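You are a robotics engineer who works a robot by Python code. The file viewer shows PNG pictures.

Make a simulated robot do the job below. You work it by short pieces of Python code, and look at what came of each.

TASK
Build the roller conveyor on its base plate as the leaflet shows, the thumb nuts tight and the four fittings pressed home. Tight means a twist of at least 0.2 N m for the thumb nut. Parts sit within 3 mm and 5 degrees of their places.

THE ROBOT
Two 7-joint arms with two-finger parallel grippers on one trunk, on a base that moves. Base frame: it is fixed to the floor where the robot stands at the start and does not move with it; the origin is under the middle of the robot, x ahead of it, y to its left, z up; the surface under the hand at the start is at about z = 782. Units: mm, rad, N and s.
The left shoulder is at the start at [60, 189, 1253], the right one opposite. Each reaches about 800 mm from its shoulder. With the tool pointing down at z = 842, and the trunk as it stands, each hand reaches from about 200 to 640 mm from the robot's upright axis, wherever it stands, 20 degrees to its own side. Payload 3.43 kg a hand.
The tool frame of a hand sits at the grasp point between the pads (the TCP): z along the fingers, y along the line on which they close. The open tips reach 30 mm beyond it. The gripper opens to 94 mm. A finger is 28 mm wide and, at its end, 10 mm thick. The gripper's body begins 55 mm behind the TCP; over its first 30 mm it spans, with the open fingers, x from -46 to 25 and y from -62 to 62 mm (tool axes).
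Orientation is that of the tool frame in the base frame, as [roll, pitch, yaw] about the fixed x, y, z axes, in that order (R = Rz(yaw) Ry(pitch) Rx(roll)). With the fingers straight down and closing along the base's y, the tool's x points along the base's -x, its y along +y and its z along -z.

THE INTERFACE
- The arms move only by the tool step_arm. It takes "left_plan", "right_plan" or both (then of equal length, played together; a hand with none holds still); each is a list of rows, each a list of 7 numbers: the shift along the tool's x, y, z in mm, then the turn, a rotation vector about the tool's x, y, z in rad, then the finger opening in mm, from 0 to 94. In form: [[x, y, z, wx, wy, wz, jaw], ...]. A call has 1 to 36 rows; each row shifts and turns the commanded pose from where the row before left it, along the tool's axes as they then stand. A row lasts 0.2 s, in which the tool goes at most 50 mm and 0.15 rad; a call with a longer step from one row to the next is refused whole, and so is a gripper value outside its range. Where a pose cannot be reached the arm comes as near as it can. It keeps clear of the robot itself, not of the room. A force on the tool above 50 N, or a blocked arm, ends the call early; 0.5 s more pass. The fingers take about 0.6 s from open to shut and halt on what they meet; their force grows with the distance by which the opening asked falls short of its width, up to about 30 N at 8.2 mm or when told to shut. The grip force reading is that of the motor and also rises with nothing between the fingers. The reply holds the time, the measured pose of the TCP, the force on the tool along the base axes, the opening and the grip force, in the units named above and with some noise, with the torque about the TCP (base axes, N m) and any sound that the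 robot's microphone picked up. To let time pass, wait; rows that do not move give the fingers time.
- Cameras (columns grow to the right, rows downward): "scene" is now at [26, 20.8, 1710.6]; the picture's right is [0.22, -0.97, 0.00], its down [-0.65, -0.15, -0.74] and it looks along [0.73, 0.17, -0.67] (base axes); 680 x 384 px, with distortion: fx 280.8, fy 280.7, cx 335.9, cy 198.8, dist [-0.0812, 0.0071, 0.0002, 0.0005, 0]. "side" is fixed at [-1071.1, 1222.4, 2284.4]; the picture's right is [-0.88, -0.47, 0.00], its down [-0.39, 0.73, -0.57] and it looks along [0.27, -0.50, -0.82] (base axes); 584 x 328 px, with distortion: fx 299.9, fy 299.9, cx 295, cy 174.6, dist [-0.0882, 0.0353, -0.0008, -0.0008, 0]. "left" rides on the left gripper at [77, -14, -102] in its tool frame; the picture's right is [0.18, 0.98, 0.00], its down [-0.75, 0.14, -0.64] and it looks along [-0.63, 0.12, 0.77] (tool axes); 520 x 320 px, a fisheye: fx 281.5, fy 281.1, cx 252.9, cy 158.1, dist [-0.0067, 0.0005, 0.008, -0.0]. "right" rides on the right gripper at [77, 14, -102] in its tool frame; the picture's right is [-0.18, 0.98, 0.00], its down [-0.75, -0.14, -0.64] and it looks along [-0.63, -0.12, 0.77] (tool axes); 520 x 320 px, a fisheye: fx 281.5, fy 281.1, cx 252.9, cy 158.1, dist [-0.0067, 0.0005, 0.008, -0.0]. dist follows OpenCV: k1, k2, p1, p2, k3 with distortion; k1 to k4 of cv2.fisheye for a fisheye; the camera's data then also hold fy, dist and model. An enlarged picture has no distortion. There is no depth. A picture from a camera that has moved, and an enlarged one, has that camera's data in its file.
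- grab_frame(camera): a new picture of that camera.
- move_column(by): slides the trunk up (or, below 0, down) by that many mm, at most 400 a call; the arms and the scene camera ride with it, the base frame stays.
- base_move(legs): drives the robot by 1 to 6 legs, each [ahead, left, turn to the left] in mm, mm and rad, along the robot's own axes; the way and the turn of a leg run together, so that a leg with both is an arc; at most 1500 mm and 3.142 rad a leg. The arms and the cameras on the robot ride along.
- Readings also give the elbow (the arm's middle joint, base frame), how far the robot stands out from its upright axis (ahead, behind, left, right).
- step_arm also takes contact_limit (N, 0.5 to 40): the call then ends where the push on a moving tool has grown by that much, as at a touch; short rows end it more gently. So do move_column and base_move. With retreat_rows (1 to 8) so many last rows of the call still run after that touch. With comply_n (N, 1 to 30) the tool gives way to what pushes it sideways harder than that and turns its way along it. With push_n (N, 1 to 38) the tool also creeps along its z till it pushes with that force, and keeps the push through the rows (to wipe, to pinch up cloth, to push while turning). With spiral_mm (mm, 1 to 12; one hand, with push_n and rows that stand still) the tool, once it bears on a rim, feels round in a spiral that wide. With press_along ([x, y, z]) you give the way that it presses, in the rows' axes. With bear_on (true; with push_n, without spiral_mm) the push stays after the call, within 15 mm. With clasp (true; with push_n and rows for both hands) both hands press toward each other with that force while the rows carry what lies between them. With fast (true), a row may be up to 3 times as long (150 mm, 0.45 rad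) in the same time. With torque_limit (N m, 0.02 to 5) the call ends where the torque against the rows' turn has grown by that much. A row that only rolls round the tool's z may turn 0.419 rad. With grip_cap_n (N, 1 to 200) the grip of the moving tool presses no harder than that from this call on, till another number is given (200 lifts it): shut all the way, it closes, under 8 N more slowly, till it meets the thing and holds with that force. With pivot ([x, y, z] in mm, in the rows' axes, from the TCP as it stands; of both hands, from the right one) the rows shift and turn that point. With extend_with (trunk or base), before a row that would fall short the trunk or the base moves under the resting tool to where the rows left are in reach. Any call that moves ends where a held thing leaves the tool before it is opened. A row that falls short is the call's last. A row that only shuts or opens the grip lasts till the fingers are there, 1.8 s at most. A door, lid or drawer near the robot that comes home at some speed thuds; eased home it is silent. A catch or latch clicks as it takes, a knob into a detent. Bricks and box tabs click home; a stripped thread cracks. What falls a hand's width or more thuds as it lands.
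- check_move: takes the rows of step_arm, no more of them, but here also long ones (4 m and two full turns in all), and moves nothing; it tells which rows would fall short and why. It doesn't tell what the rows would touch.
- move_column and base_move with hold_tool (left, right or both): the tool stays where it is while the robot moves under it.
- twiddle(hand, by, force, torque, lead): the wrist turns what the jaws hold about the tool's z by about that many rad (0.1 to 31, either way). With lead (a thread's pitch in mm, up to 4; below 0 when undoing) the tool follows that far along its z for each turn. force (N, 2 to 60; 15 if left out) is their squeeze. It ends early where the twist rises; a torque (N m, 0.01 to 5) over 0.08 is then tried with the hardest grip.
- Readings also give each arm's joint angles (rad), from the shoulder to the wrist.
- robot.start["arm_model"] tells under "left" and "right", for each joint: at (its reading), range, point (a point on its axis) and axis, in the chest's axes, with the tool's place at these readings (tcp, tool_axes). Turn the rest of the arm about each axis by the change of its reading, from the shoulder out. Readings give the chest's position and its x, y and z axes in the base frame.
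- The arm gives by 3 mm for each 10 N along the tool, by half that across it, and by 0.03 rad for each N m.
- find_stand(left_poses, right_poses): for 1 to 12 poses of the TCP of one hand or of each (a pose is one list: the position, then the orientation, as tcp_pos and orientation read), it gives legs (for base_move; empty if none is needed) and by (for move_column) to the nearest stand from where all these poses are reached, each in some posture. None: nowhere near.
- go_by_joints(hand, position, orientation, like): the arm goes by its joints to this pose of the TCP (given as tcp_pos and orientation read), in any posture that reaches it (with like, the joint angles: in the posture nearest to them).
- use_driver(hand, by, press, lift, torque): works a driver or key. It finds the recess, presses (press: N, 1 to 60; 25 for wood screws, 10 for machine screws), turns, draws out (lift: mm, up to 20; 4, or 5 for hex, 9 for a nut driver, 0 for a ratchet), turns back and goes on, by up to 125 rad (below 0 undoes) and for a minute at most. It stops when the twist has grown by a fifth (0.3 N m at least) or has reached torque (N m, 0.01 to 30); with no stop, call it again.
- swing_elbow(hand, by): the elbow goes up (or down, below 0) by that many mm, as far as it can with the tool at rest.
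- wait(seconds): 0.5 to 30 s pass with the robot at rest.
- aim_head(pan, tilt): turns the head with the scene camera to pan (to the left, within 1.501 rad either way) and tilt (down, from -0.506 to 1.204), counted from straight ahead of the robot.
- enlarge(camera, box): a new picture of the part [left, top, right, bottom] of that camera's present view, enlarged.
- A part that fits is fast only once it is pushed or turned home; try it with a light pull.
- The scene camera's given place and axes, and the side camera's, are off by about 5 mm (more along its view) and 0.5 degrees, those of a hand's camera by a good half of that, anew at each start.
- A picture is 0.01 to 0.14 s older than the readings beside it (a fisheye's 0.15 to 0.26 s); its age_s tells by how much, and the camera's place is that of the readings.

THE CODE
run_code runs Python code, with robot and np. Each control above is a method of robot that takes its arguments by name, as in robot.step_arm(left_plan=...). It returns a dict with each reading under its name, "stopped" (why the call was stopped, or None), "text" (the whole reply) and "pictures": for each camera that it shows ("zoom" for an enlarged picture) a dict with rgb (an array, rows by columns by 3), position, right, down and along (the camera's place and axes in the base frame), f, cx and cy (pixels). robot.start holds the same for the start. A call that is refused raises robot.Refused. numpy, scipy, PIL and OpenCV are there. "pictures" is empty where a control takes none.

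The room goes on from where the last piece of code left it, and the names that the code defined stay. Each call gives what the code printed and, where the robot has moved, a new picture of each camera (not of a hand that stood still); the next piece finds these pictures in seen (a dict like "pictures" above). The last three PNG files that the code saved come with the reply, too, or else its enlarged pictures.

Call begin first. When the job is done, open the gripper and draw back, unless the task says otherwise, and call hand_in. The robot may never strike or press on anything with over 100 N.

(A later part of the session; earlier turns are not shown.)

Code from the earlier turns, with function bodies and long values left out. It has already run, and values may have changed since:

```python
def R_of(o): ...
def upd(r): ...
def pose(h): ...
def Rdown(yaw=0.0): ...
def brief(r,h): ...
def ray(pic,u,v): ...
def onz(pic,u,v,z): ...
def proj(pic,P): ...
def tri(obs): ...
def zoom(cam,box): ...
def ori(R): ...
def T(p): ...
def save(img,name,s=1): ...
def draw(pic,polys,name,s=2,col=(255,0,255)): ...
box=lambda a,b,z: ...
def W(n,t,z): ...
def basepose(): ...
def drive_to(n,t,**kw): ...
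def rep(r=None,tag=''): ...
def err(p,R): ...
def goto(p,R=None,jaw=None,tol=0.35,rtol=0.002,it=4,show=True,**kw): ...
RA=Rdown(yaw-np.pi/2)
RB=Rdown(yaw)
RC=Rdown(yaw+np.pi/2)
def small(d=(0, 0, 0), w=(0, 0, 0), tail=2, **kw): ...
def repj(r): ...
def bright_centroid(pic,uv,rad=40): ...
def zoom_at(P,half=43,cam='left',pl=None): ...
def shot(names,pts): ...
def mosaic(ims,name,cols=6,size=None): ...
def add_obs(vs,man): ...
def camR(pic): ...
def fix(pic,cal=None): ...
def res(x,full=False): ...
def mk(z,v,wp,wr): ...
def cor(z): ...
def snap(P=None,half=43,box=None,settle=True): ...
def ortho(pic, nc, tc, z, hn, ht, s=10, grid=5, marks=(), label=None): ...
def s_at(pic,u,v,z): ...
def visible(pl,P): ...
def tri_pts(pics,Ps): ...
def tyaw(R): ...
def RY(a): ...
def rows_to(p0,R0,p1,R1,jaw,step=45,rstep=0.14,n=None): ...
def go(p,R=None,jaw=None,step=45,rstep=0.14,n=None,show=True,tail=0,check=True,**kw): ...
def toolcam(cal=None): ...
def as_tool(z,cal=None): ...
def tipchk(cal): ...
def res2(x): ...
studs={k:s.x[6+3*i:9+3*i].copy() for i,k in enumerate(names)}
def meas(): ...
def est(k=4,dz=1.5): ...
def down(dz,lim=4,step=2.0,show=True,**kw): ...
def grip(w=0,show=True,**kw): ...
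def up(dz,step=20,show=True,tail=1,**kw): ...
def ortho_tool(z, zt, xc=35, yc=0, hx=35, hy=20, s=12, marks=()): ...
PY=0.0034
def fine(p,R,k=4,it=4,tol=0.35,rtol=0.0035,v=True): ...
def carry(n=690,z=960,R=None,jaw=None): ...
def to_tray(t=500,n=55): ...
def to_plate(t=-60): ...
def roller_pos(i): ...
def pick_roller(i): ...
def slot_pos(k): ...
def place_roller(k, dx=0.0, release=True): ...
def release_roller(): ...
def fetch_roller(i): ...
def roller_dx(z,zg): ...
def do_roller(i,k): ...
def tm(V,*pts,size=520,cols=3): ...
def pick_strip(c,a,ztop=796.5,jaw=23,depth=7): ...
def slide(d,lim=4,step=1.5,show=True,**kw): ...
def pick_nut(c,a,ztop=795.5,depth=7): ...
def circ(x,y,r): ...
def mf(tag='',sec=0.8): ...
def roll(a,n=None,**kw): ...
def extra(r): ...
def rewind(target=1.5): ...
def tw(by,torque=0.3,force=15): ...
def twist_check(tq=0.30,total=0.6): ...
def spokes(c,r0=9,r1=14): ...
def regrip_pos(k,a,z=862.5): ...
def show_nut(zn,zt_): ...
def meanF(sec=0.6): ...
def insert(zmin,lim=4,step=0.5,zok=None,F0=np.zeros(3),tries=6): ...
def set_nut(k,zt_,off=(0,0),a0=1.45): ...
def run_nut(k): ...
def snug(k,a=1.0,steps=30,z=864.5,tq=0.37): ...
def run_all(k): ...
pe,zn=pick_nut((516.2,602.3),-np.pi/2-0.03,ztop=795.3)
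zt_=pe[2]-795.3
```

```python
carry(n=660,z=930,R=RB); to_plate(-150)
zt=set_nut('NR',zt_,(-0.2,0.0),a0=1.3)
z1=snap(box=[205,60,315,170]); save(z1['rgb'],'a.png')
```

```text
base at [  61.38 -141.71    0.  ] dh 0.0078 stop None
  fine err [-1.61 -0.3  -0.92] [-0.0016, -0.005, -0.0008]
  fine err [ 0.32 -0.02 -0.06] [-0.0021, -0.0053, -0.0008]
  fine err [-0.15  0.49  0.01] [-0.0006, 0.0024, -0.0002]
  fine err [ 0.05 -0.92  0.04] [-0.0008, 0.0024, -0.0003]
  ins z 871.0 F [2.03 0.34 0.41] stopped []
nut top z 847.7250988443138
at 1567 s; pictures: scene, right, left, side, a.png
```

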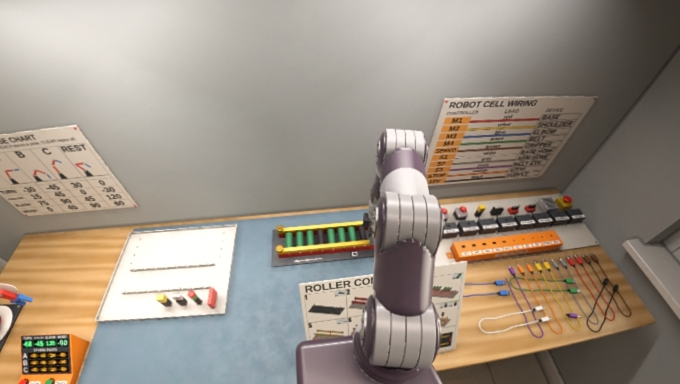

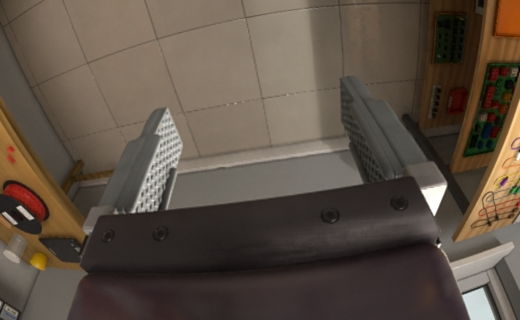

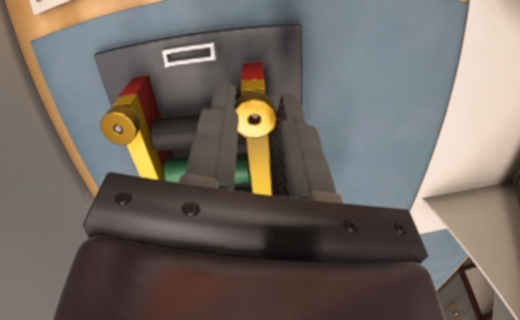

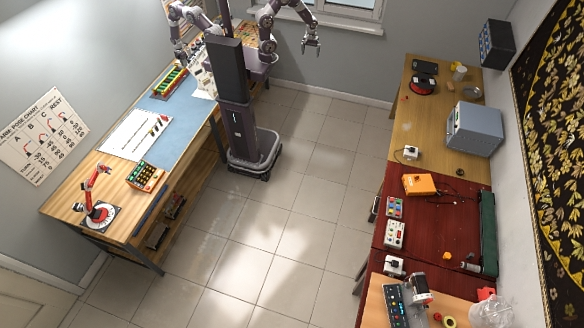

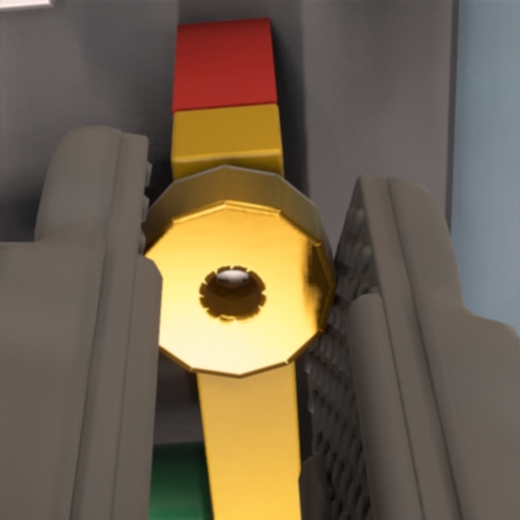

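```python
r=run_all('NR')
if r['stopped']:
    snug('NR',1.0)
    up(40,step=10)
```

```text
roll t 1570.9 ntz [ 647.47 -284.44  869.7 ] rpy [-0.0004, 0.004, -1.7026] F [1.72 0.5  2.8 ] M [-0.01 -0.01  0.01] w 23.8 gf 30.5 stop None
[]
  fine err [-0.32 -0.06 -1.14] [-0.0008, -0.0023, 0.0027]
  fine err [-0.29  0.19  0.48] [-0.001, -0.0025, 0.0047]
tw t 1653.1 ntz [ 646.05 -284.38  866.7 ] rpy [0.0006, -0.002, -2.6816] F [-0.04 -0.2   1.1 ] M [-0.03  0.02 -0.01] w 38.2 gf 0.0 stop it turns too hard, or the strokes slip, at about 0.24 N m
['fingers rolled: 22.619', 'strokes: 9', 'stopped: it turns too hard, or the strokes slip, at about 0.24 N m']
[(0, -0.02, 23.5), (4, 0.22, 23.6), (8, 0.21, 23.6), (12, 0.16, 23.8), (16, 0.16, 23.8), (20, 0.07, 23.7), (24, 0.09, 23.7), (28, 0.0, 23.3), (32, -0.08, 22.9), (36, 0.11, 22.3), (40, 0.2, 22.2), (44, 0.23, 22.2), (47, 0.24, 22.2), (52, 0.22, 22.2), (56, 0.23, 22.2), (60, 0.21, 22.2), (64, 0.31, 22.2), (68, 0.23, 22.2), (71, 0.33, 22.2), (76, 0.27, 22.2), (79, 0.29, 22.2), (84, 0.31, 22.2), (87, 0.34, 22.2), (92, 0.33, 22.2), (95, 0.3, 22.3), (100, 0.35, 22.3), (104, 0.39, 22.3)]
up t 1676.4 ntz [ 646.32 -285.14  903.6 ] rpy [0.0056, -0.004, -0.8196] F [-0.12  1.04  1.1 ] M [-0.04 -0.01 -0.01] w 34.6 gf 0.0 stop None
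at 1676 s; pictures: scene, left, side, b.png, a.png
```

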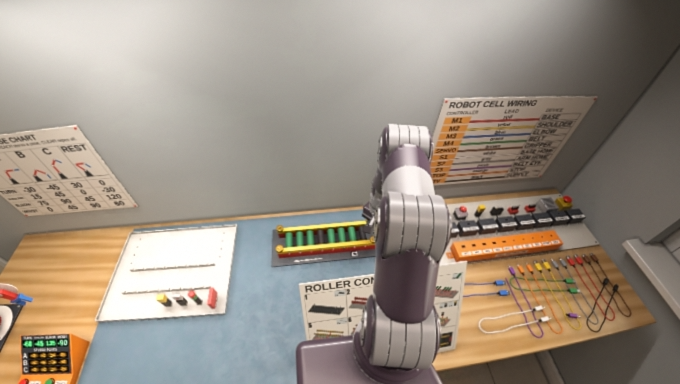

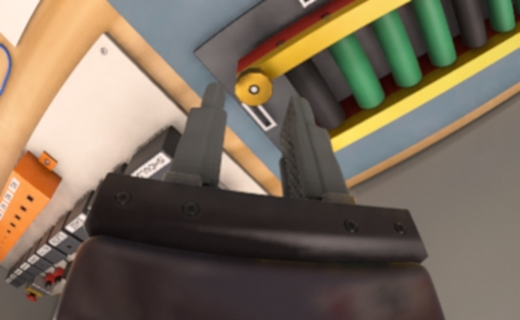

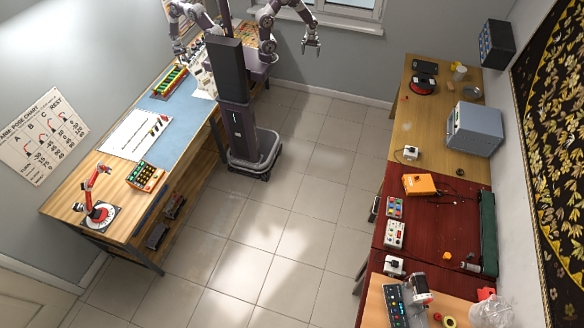

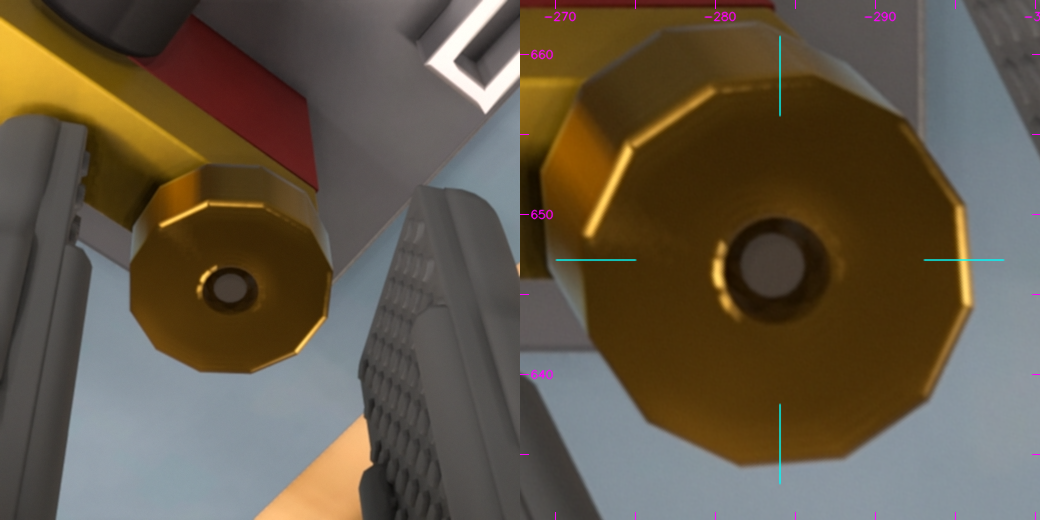

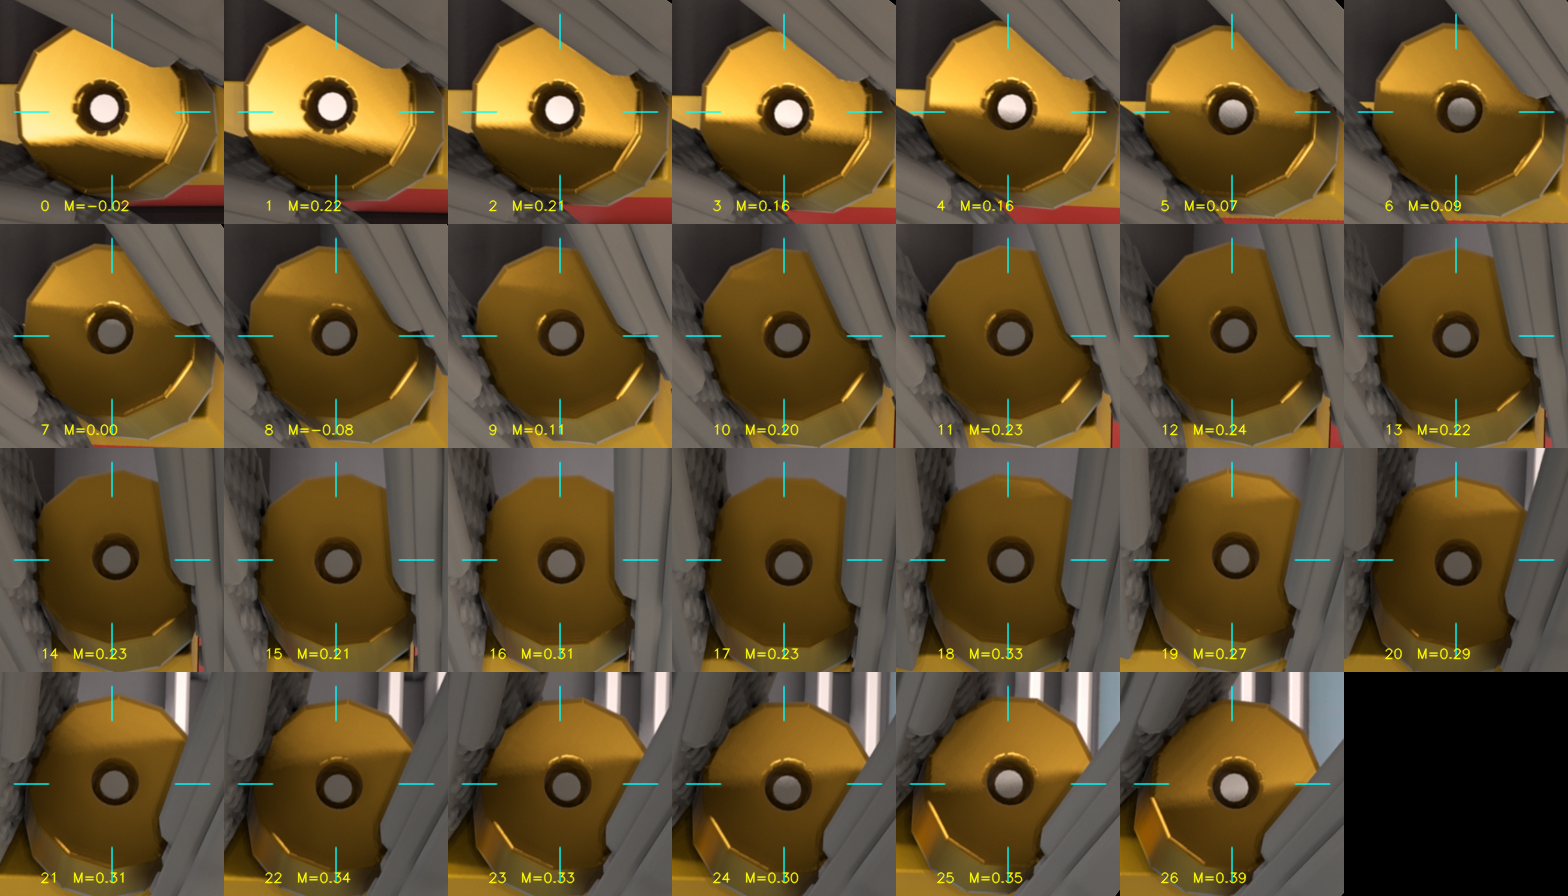

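```python
carry(n=660,z=940,R=RB,jaw=94); to_tray(400)
FV=[]
for p,R in (((500,300,930),RB),((500,395,930),RB),((495,400,930),RA),((495,300,930),RA),((495,280,930),RC),((495,380,930),RC)):
    go(W(*p),R,jaw=94,tail=1,show=False,rstep=0.15); FV.append(snap(box=[160,0,350,190]))
mosaic([z['rgb'] for z in FV],'a.png',3)
```

```text
base at [ 56.95 401.26   0.  ] dh -0.0052 stop None
at 1700 s; pictures: scene, right, left, side, a.png
```

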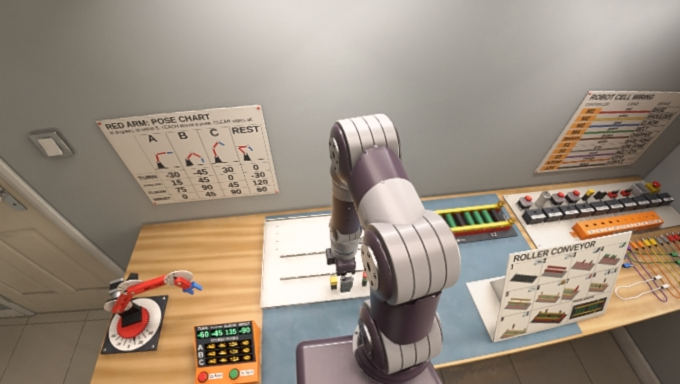

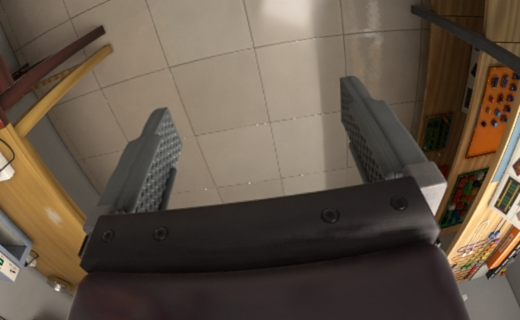

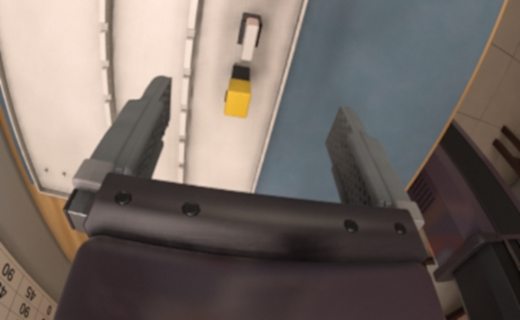

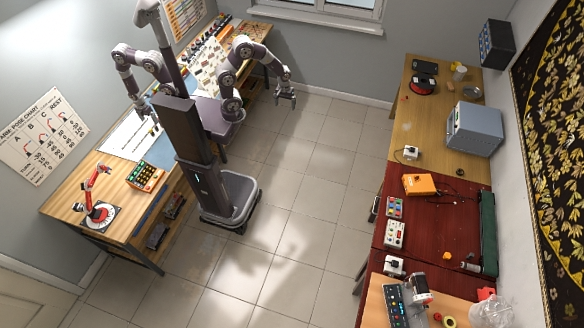

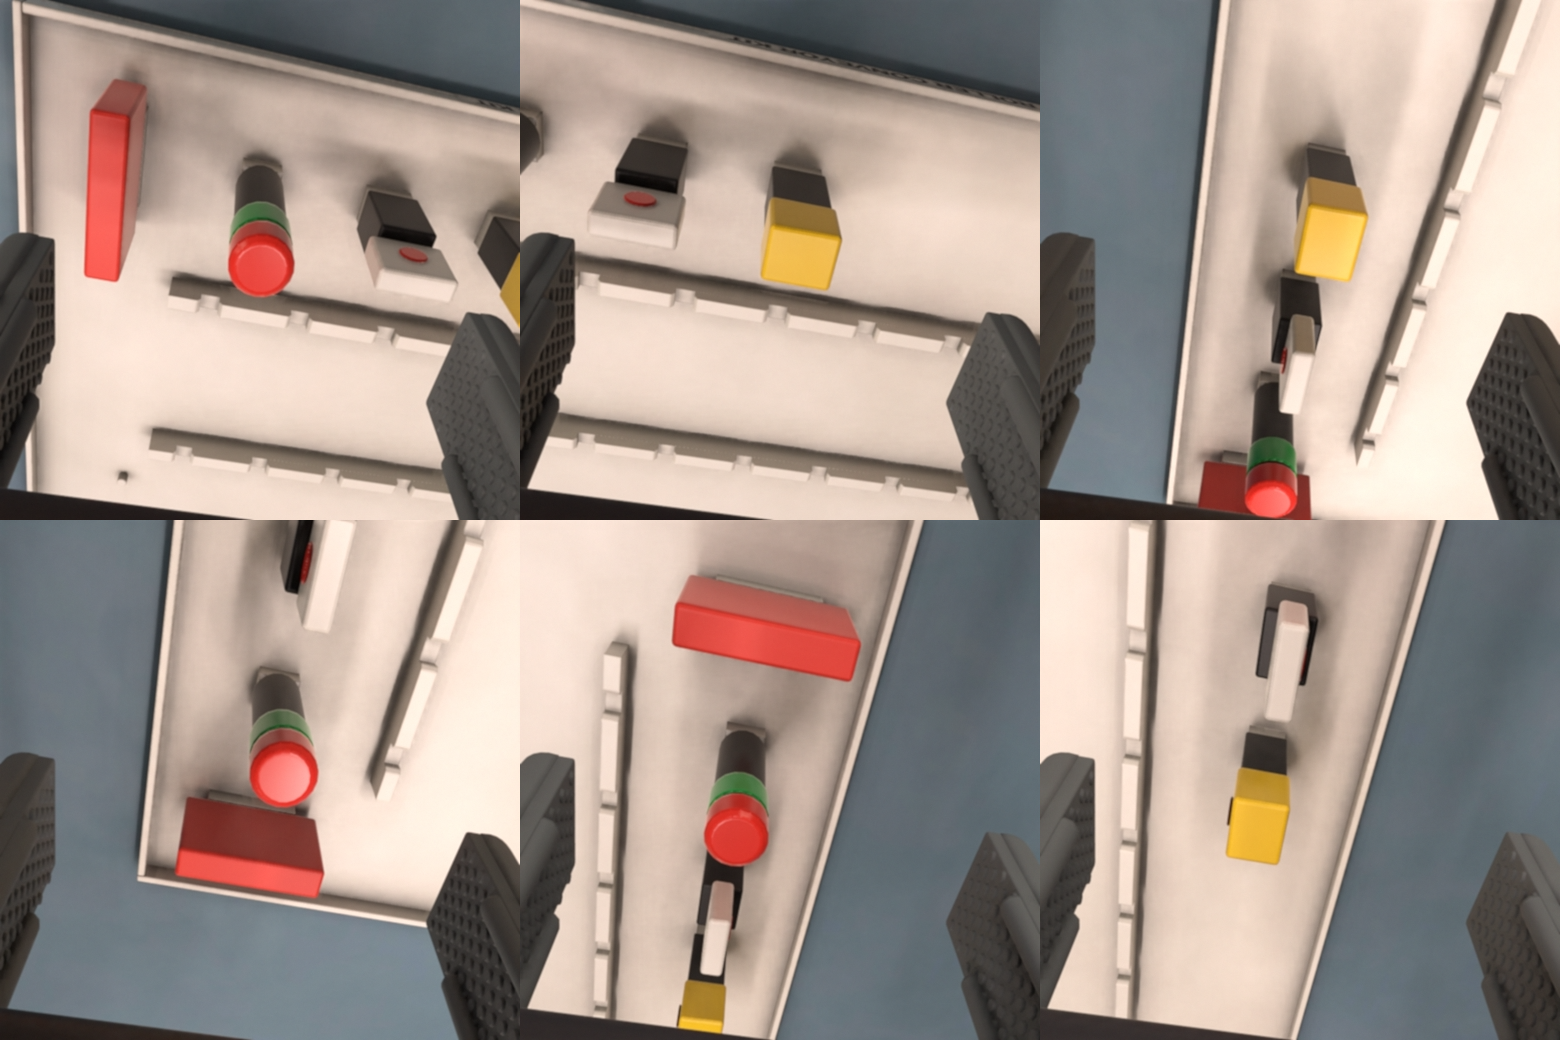

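```python
D={'stop':tm(FV,(105.5,199),(249,874),(764,642)),'lamp':tm(FV,(260.5,264),(1271,499),(284,774.5),(735.5,836)),
'refl':tm(FV,(634.5,230),(1296,382),(1285,676)),'sens':tm(FV,(799,257),(1330,244.5),(1257,831))}
FT={}
for k,ob in D.items():
    P,e=tri(ob); FT[k]=T(P); print(k,T(P),e)
ims=[]
for k,idx in (('stop',(0,4)),('lamp',(0,3)),('refl',(1,5)),('sens',(1,2))):
    for i in idx: ims.append(ortho(FV[i],*FT[k],32,32,s=6,marks=[[FT[k][:2]]],label=k))
mosaic(ims,'a.png',4)
```

```text
stop [502.92 253.58 833.47] [0.73, 0.7, 0.82]
lamp [503.31 303.27 857.88] [0.28, 0.45, 0.19, 0.45]
refl [503.67 353.74 850.93] [0.3, 0.85, 0.66]
sens [504.17 402.73 848.77] [0.12, 0.62, 0.54]
at 1700 s; pictures: a.png
```

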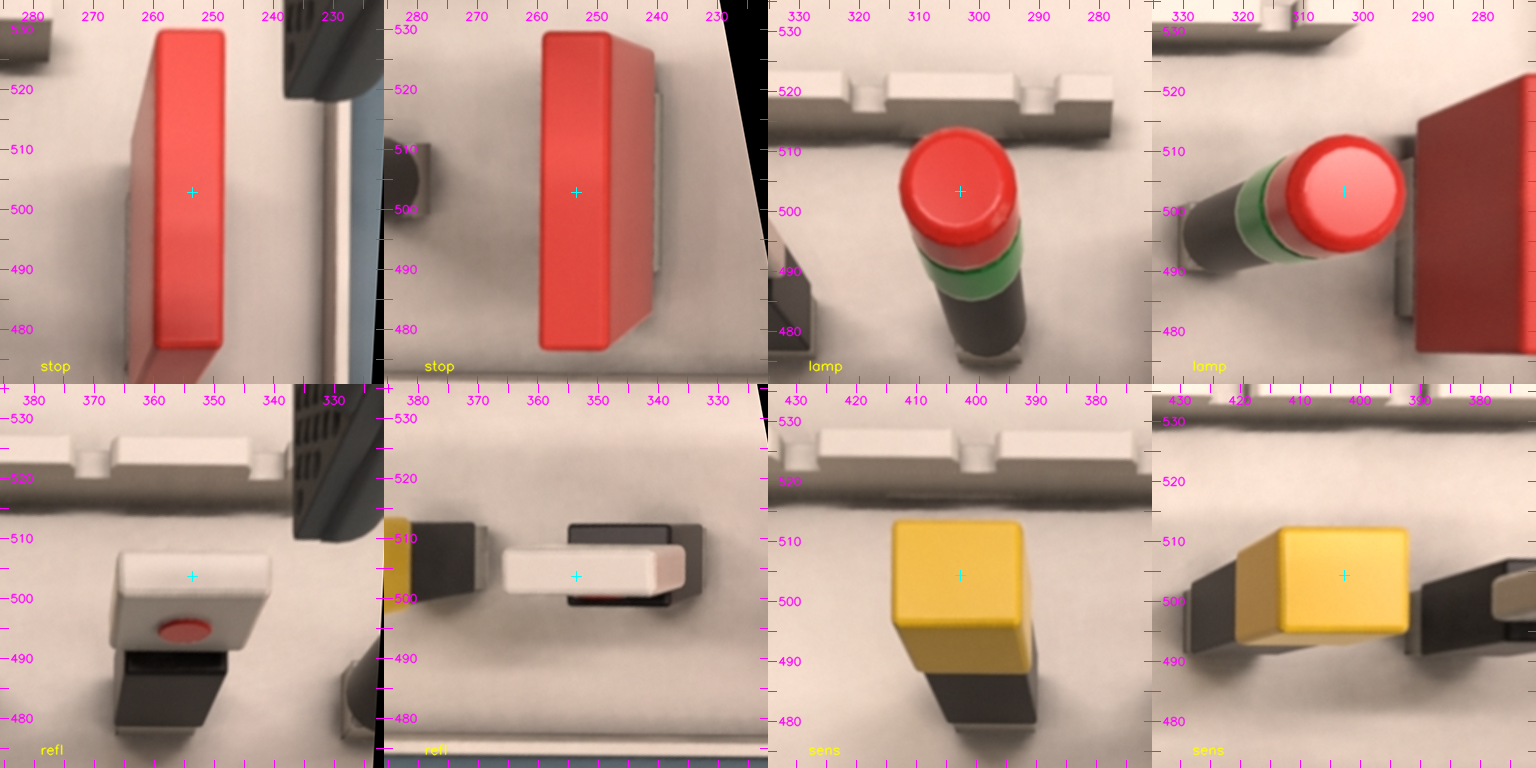

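```python
def pick_fit(c,ztop,jaw,depth,a=-0.007):
    Rg=RY(a); pg=W(c[0],c[1],ztop+30+4)
    go(W(c[0],c[1],925),Rg,jaw=jaw,show=False,rstep=0.15); go(pg,Rg,tail=2,show=False)
    fine(pg,Rg,k=4,it=3,tol=0.4,rtol=0.005)
    r=down(4+depth,lim=3,step=1.5)
    if r['stopped']: return None
    pe,Re,sd=est(4,dz=1.2); print('at',T(pe),round(tyaw(Re),4))
    grip(0)
    z0=snap(box=[190,10,330,150])
    r=down(-14,lim=15,step=1.0)
    if r['stopped']: print('pull stopped'); return pe,z0,None
    up(20,step=10)
    z1=snap(box=[190,10,330,150])
    return pe,z0,z1
pe,z0,z1=pick_fit((503.2,253.7),833.5,23,20)
zt_=pe[2]-833.5
rect=lambda hx,hy,x=0,y=0:np.array([[x+hx,y+hy],[x+hx,y-hy],[x-hx,y-hy],[x-hx,y+hy],[x+hx,y+hy]])
mosaic([z0['rgb'],z1['rgb'],ortho_tool(z1,zt_,xc=20,hx=26,hy=26,s=10,marks=[rect(27,6)])[0]],'a.png',3)
```

```text
fine err [1.22 0.74 0.24] [0.0035, 0.0031, -0.0004]
  fine err [-0.05 -0.89  0.19] [0.0061, 0.002, 0.0001]
  fine err [-0.03  0.28  0.13] [-0.0019, 0.0023, -0.0006]
down t 1715.2 ntz [504.   253.77 843.2 ] rpy [0.0026, -0.004, -0.0064] F [-0.56 -0.31 -0.1 ] M [ 0.01 -0.01 -0.02] w 23.4 gf 0.1 stop None
at [503.61 253.33 842.91] -0.0065
grip t 1718.4 ntz [502.43 252.43 842.7 ] rpy [0.0026, -0.002, -0.0064] F [ 0.95 -0.37  1.2 ] M [0.   0.02 0.  ] w 10.9 gf 29.8 stop None
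down t 1721.9 ntz [501.72 252.96 856.9 ] rpy [0.0026, -0.002, -0.0064] F [ 0.21 -0.55 -0.5 ] M [-0.    0.05 -0.02] w 10.9 gf 29.7 stop None
up t 1722.8 ntz [501.99 252.81 876.9 ] rpy [0.0026, -0.002, -0.0044] F [ 0.44 -0.38  0.  ] M [ 0.02 -0.    0.01] w 10.9 gf 29.8 stop None
at 1723 s; pictures: scene, left, side, a.png
```

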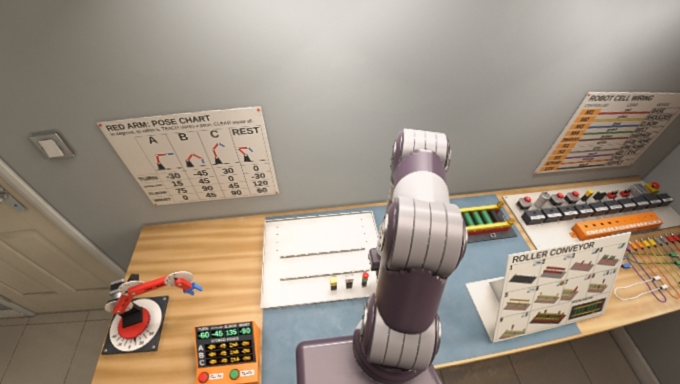

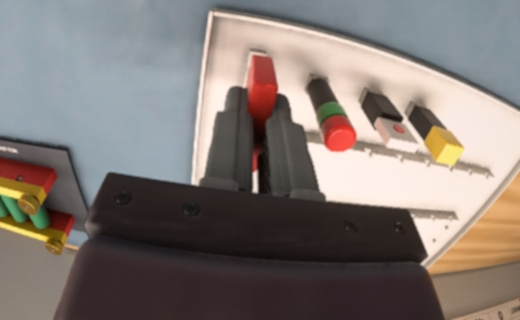

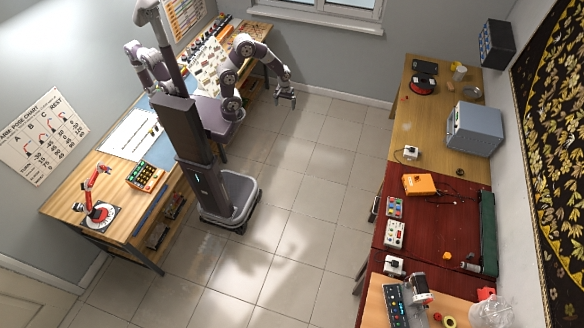

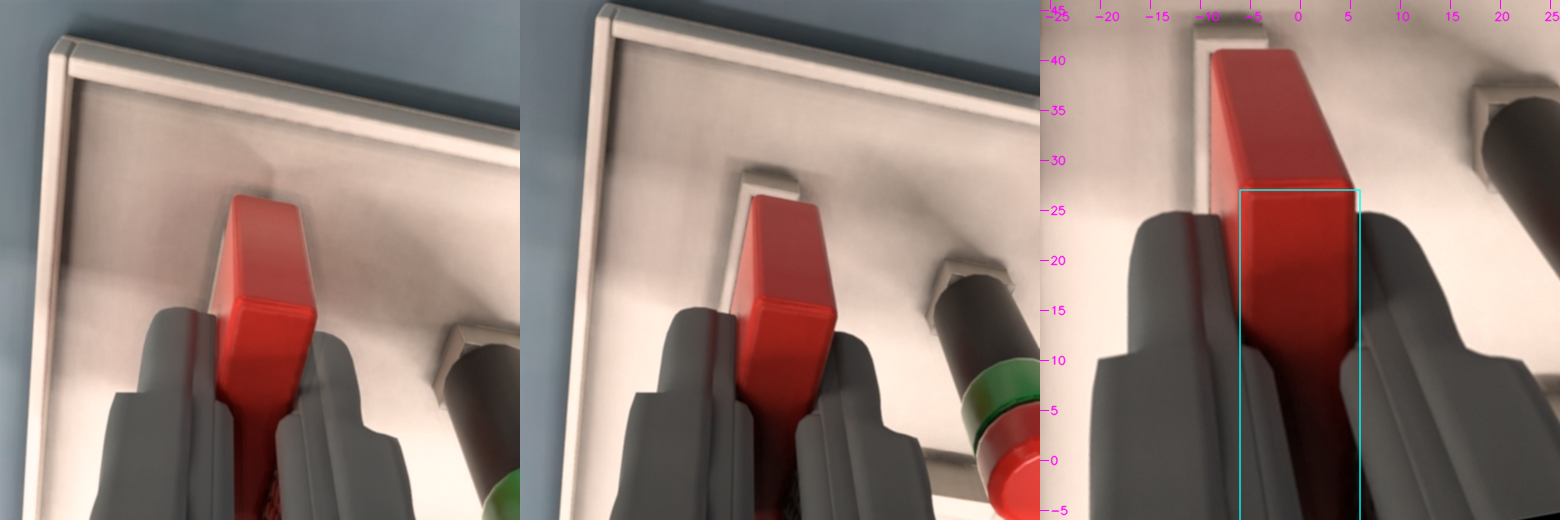

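```python
SK={'lamp':(753.45,-26.75),'refl':(754.0,-216.6),'sens':(624.1,-217.15),'stop':(689.4,-307.9)}
def start_fit(k,ztip,dx=0.0,dy=0.0):
    # ztip: tool z of the tenon's end
    n,t=SK[k]; Rq=RY(PY); pp=W(n+dx,t-dy,797+ztip+3.5)
    go(W(n+dx,t-dy,940),Rq,show=False); go(pp+[0,0,15],Rq,show=False,step=25); go(pp,Rq,tail=1,show=False)
    fine(pp,Rq,k=5,it=4,tol=0.3,rtol=0.004)
    F0=meanF(1.0)
    z=insert(797+ztip-8.5,lim=4,zok=797+ztip-1.5,F0=F0,tries=3)
    print('tenon end z',z-ztip); return F0
carry(n=660,z=945,R=RB); to_plate(-160)
ztip=zt_+49
F0=start_fit('stop',ztip,0.5,-0.15)
z2=snap(box=[190,10,330,150]); mosaic([z1['rgb'],z2['rgb']],'a.png',2)
```

```text
base at [  56.49 -165.52    0.  ] dh -0.0012 stop None
  fine err [-0.34 -0.03 -0.89] [-0.0006, 0.0026, -0.0017]
  fine err [-0.06 -0.47 -0.03] [-0.0005, 0.0029, -0.0014]
  fine err [-0.06  0.76 -0.57] [-0.0002, 0.0029, -0.0016]
  fine err [-0.52 -0.17  0.22] [-0.0018, -0.0025, -0.0023]
  ins z 847.2 F [ 0.31 -0.08  3.53]  ['heard: snap']
tenon end z 788.8308801074676
at 1751 s; pictures: scene, right, left, side, a.png
```

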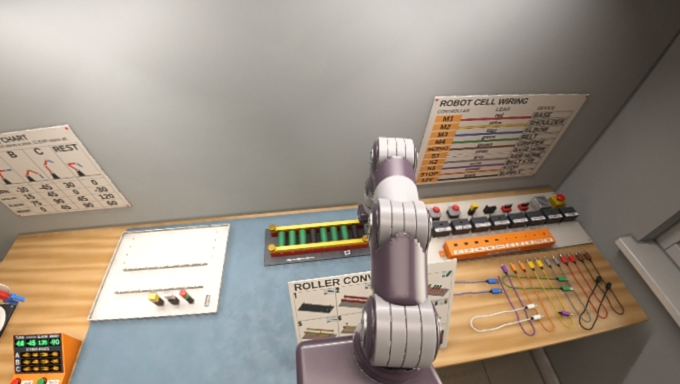

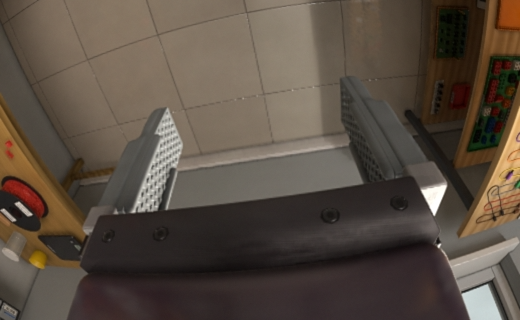

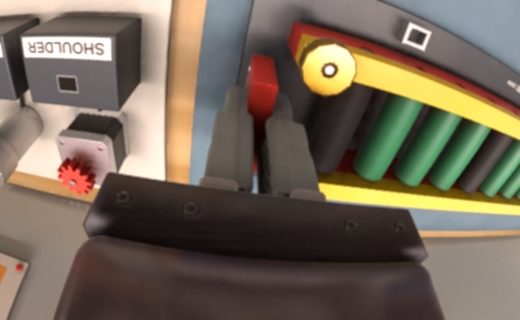

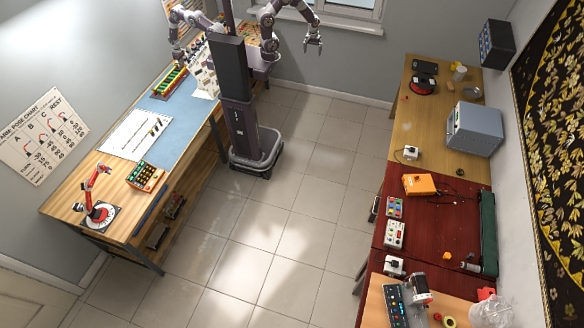

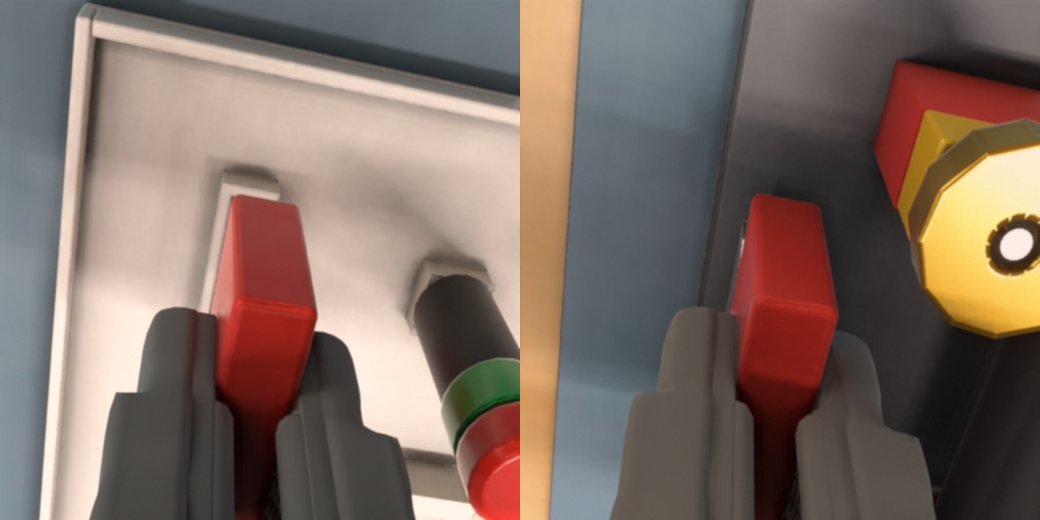

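```python
def press_pull(F0,push=12,pull=3.0):
    zs_=meas()[0][2]
    r=upd(robot.step_arm(left_plan=[[0,0,0,0,0,0,0]]*10,push_n=push)); rep(r,'push'); print(extra(r))
    zp_=meas()[0][2]
    Fz=0
    for i in range(14):
        F=meanF()-F0; Fz=F[2]
        print('   z %.1f Fz %.1f'%(meas()[0][2],Fz))
        if Fz<-pull or meas()[0][2]>zp_+6: break
        r=small((0,0,max(0.4,min(2.0,(Fz+pull)*0.15))),tail=1)
        if extra(r): print(extra(r))
    held=Fz<-pull
    print('held against pull:',held)
    r=upd(robot.step_arm(left_plan=[[0,0,0,0,0,0,0]]*8,push_n=8)); rep(r,'push'); print(extra(r))
    return held
held=press_pull(F0)
z3=snap(box=[190,10,330,150]); mosaic([z2['rgb'],z3['rgb']],'a.png',2)
```

```text
push t 1753.0 ntz [ 689.67 -307.37  848.2 ] rpy [-0.0006, 0.0, 0.0036] F [ 0.76  0.27 11.1 ] M [-0.07 -0.03  0.  ] w 10.9 gf 30.3 stop None
[]
   z 847.2 Fz 11.6
   z 847.2 Fz 7.0
   z 847.2 Fz 5.0
   z 847.2 Fz 2.8
   z 847.2 Fz 0.5
   z 847.2 Fz -2.1
   z 847.2 Fz -2.2
   z 848.8 Fz -1.6
   z 848.8 Fz -4.6
held against pull: True
push t 1764.2 ntz [ 689.79 -307.29  848.2 ] rpy [0.0016, 0.002, 0.0066] F [-2.85  0.51  7.6 ] M [ 0.01 -0.01  0.03] w 10.9 gf 30.0 stop None
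[]
at 1765 s; pictures: scene, side, a.png
```

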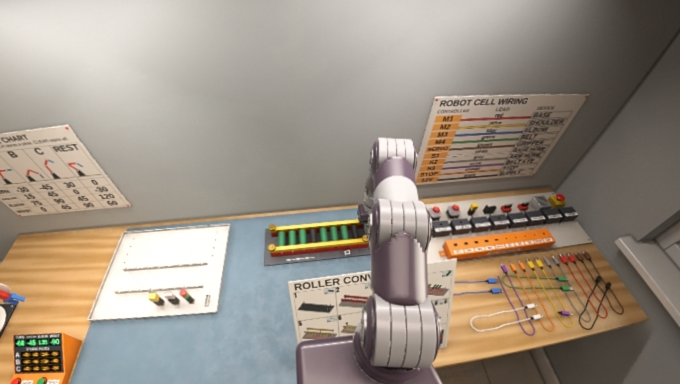

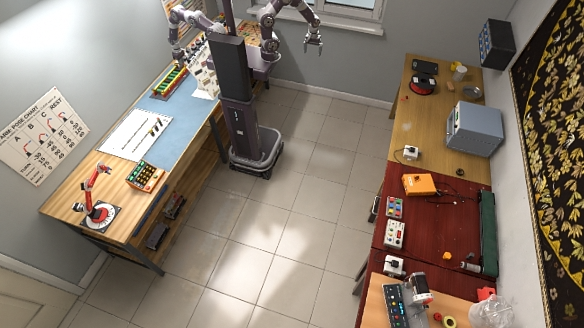

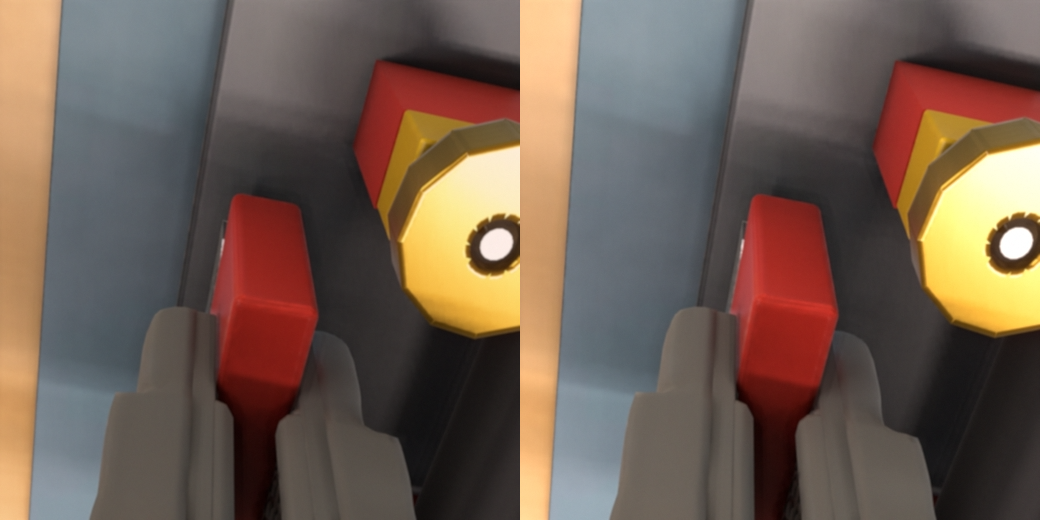

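```python
def let_go(w):
    small((0,0,2.0),tail=1); grip(w,show=False); up(24,step=6,show=False); up(40,step=20,show=False)
    return snap(box=[170,0,350,180])
za=let_go(23)
carry(n=660,z=945,R=RB); to_tray(420)
pe,z0,z1=pick_fit((504.2,353.5),850.9,34,16)
zt_=pe[2]-850.9
mosaic([za['rgb'],z0['rgb'],z1['rgb'],ortho_tool(z1,zt_,xc=10,hx=26,hy=26,s=10,marks=[rect(4,13)])[0]],'a.png',2)
```

```text
base at [ 47.62 427.93   0.  ] dh 0.0068 stop None
  fine err [ 2.3  -0.95  2.11] [-0.0005, 0.0028, 0.0016]
  fine err [ 0.64 -0.91  0.27] [-0.0007, 0.0026, 0.0019]
  fine err [ 0.76  0.24 -0.17] [-0.0025, -0.0067, 0.0022]
down t 1790.7 ntz [502.82 353.96 864.6 ] rpy [-0.0004, -0.002, -0.0084] F [ 0.05 -0.31 -0.2 ] M [-0.04  0.02 -0.02] w 34.1 gf 0.1 stop None
at [503.24 353.81 864.85] -0.0091
grip t 1793.5 ntz [503.89 354.28 865.7 ] rpy [-0.0004, -0.001, -0.0084] F [ 0.28 -0.15 -0.3 ] M [-0.02  0.02  0.01] w 25.1 gf 30.5 stop None
down t 1797.1 ntz [504.52 354.37 878.2 ] rpy [-0.0004, -0.002, -0.0084] F [-0.37 -0.34 -0.3 ] M [-0.01 -0.02  0.03] w 25.1 gf 30.1 stop None
up t 1798.0 ntz [503.43 353.96 900.2 ] rpy [-0.0004, -0.001, -0.0084] F [-0.3   0.05 -0.1 ] M [-0.03 -0.   -0.02] w 25.1 gf 30.0 stop None
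at 1799 s; pictures: scene, right, left, side, a.png
```

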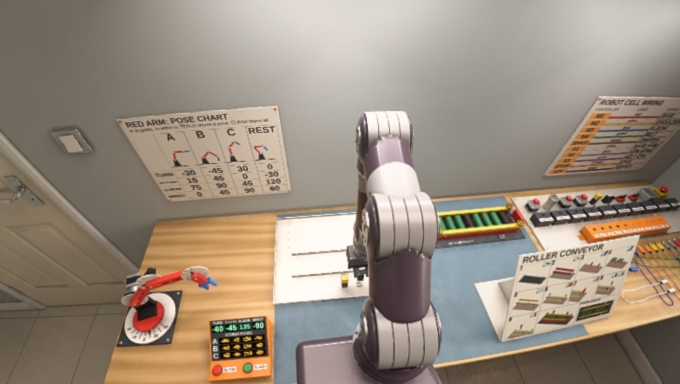

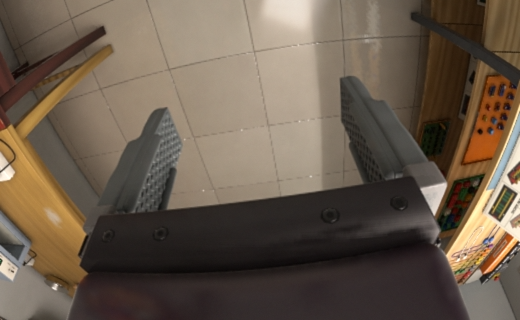

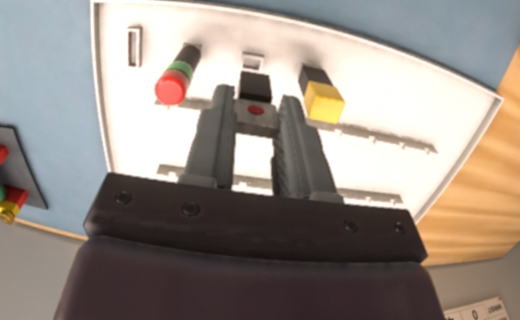

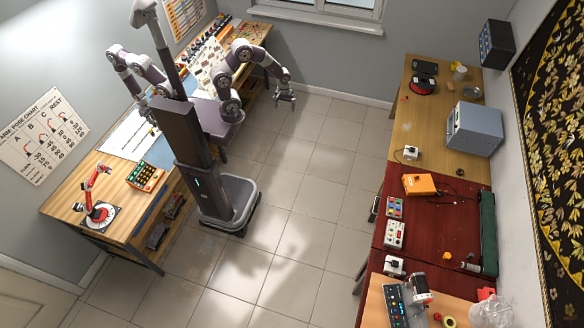

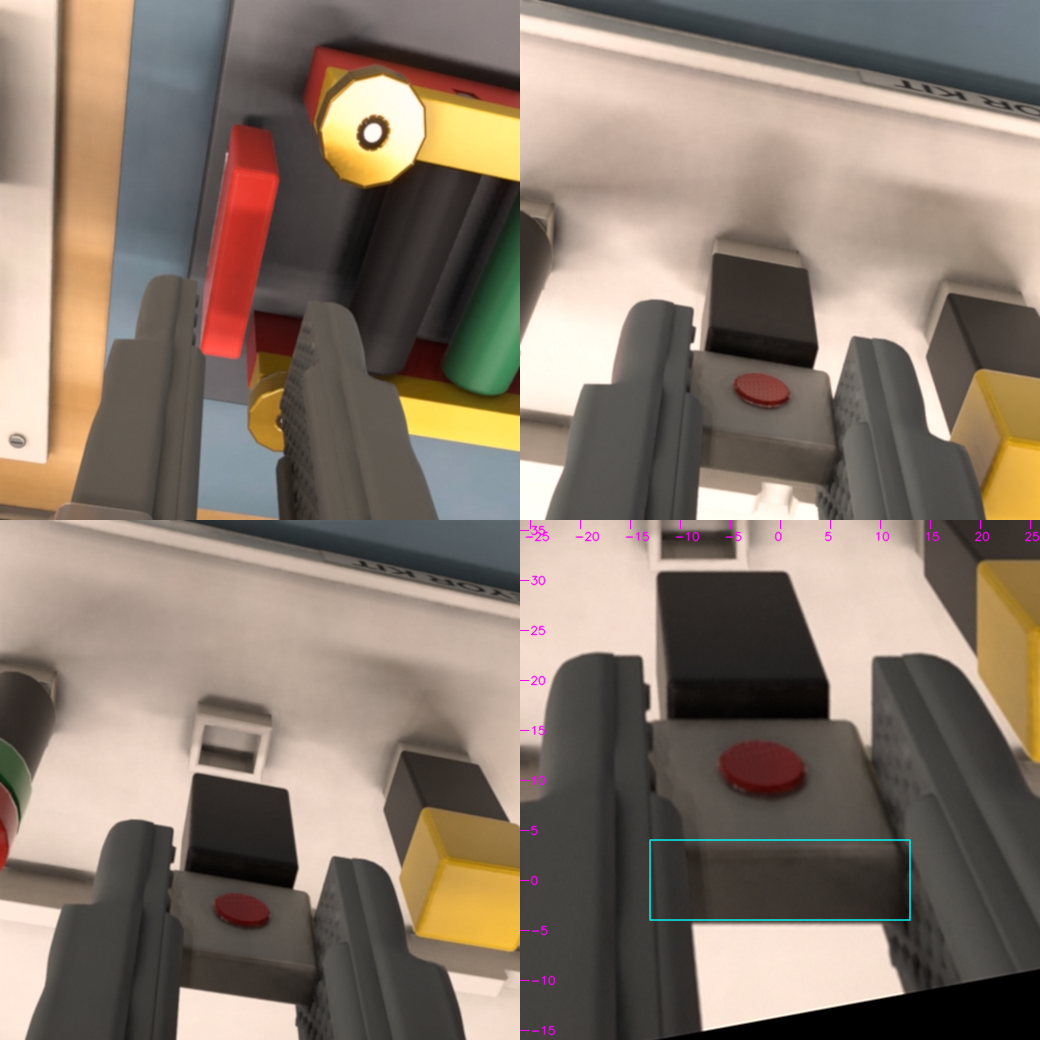

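```python
carry(n=660,z=960,R=RB); to_plate(-150)
ztip=zt_+66.4
F0=start_fit('refl',ztip,0.0,0.0)
z2=snap(box=[190,10,330,150]); mosaic([z1['rgb'],z2['rgb']],'a.png',2)
```

```text
base at [  59.18 -147.71    0.  ] dh 0.0118 stop None
  fine err [0.67 0.47 0.55] [0.0006, -0.001, 0.002]
  fine err [ 0.4  -0.54 -0.13] [0.0004, -0.0011, 0.0018]
  fine err [ 0.46 -0.44 -0.43] [0.0002, -0.0011, 0.0014]
  fine err [ 0.17 -0.03 -0.28] [0.0005, -0.001, 0.0017]
  ins z 870.4 F [-2.54  0.46  0.64] stopped ['heard: snap']
tenon end z 790.0429488012237
at 1828 s; pictures: scene, right, left, side, a.png
```

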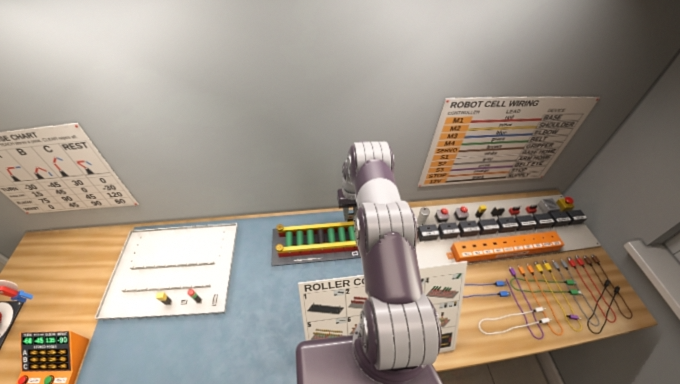

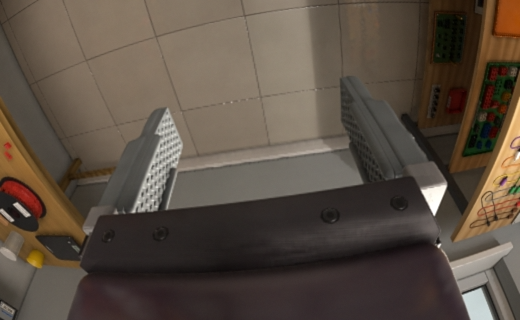

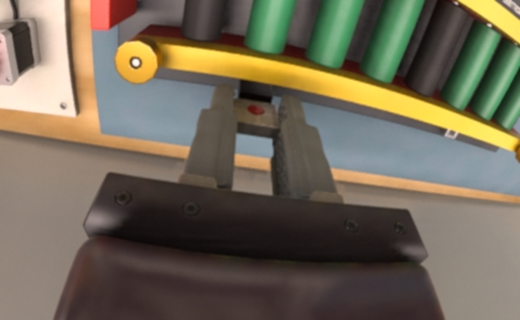

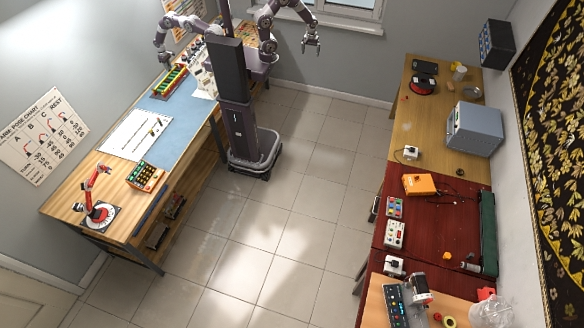

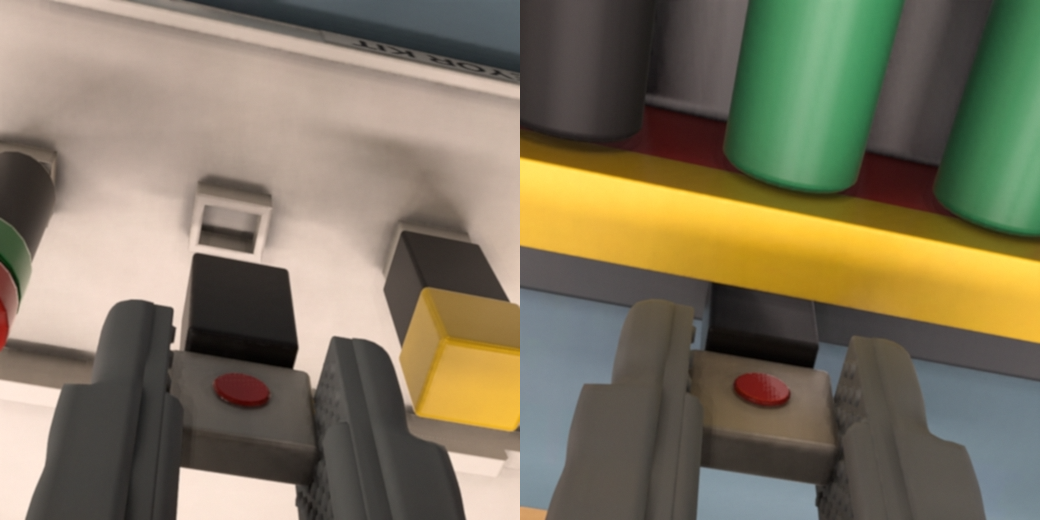

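```python
held=press_pull(F0,pull=2.5)
if held:
    za=let_go(34)
    carry(n=660,z=960,R=RB); to_tray(450)
    pe,z0,z1=pick_fit((504.2,402.9),848.8,31,16)
    zt_=pe[2]-848.8
    mosaic([za['rgb'],z0['rgb'],z1['rgb'],ortho_tool(z1,zt_,xc=10,hx=26,hy=26,s=10,marks=[rect(9,11)])[0]],'a.png',2)
```

```text
push t 1830.2 ntz [ 752.89 -216.33  870.9 ] rpy [0.0016, -0.004, 0.0096] F [-2.43  1.76 11.9 ] M [ 0.1   0.24 -0.07] w 25.1 gf 30.4 stop None
[]
   z 870.4 Fz 12.4
   z 870.4 Fz 7.9
   z 870.4 Fz 6.0
   z 870.4 Fz 2.9
   z 870.4 Fz 0.8
   z 870.4 Fz 0.9
   z 870.4 Fz -1.7
   z 870.4 Fz -2.5
held against pull: True
push t 1840.3 ntz [ 752.88 -216.42  870.9 ] rpy [0.0016, -0.002, 0.0096] F [-1.3   2.37  7.3 ] M [ 0.03  0.1  -0.02] w 25.1 gf 29.9 stop None
[]
base at [ 53.58 449.21   0.  ] dh 0.0018 stop None
  fine err [ 1.76 -0.52  1.88] [-0.0031, -0.0055, 0.0026]
  fine err [0.79 0.52 0.67] [-0.0033, -0.0056, 0.0023]
  fine err [-0.78 -0.27  0.12] [-0.0033, 0.002, 0.0031]
down t 1868.0 ntz [504.29 403.38 863.3 ] rpy [0.0036, 0.0, -0.0104] F [0.33 0.14 0.  ] M [ 0.02 -0.   -0.01] w 30.7 gf 0.0 stop None
at [504.6  402.96 863.33] -0.0102
grip t 1871.1 ntz [504.31 402.36 863.1 ] rpy [-0.0036, -0.002, -0.0044] F [-0.31 -0.05 -0.3 ] M [ 0.02 -0.    0.01] w 20.9 gf 29.9 stop None
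down t 1874.7 ntz [505.64 402.43 876.2 ] rpy [-0.0036, -0.002, -0.0044] F [ 0.09  0.49 -0.6 ] M [0.   0.   0.01] w 20.9 gf 30.1 stop None
up t 1875.6 ntz [504.4  403.97 896.  ] rpy [-0.0036, -0.002, -0.0044] F [-0.52  0.5   0.7 ] M [ 0.   -0.04  0.  ] w 20.9 gf 30.1 stop None
at 1876 s; pictures: scene, right, left, side, a.png
```

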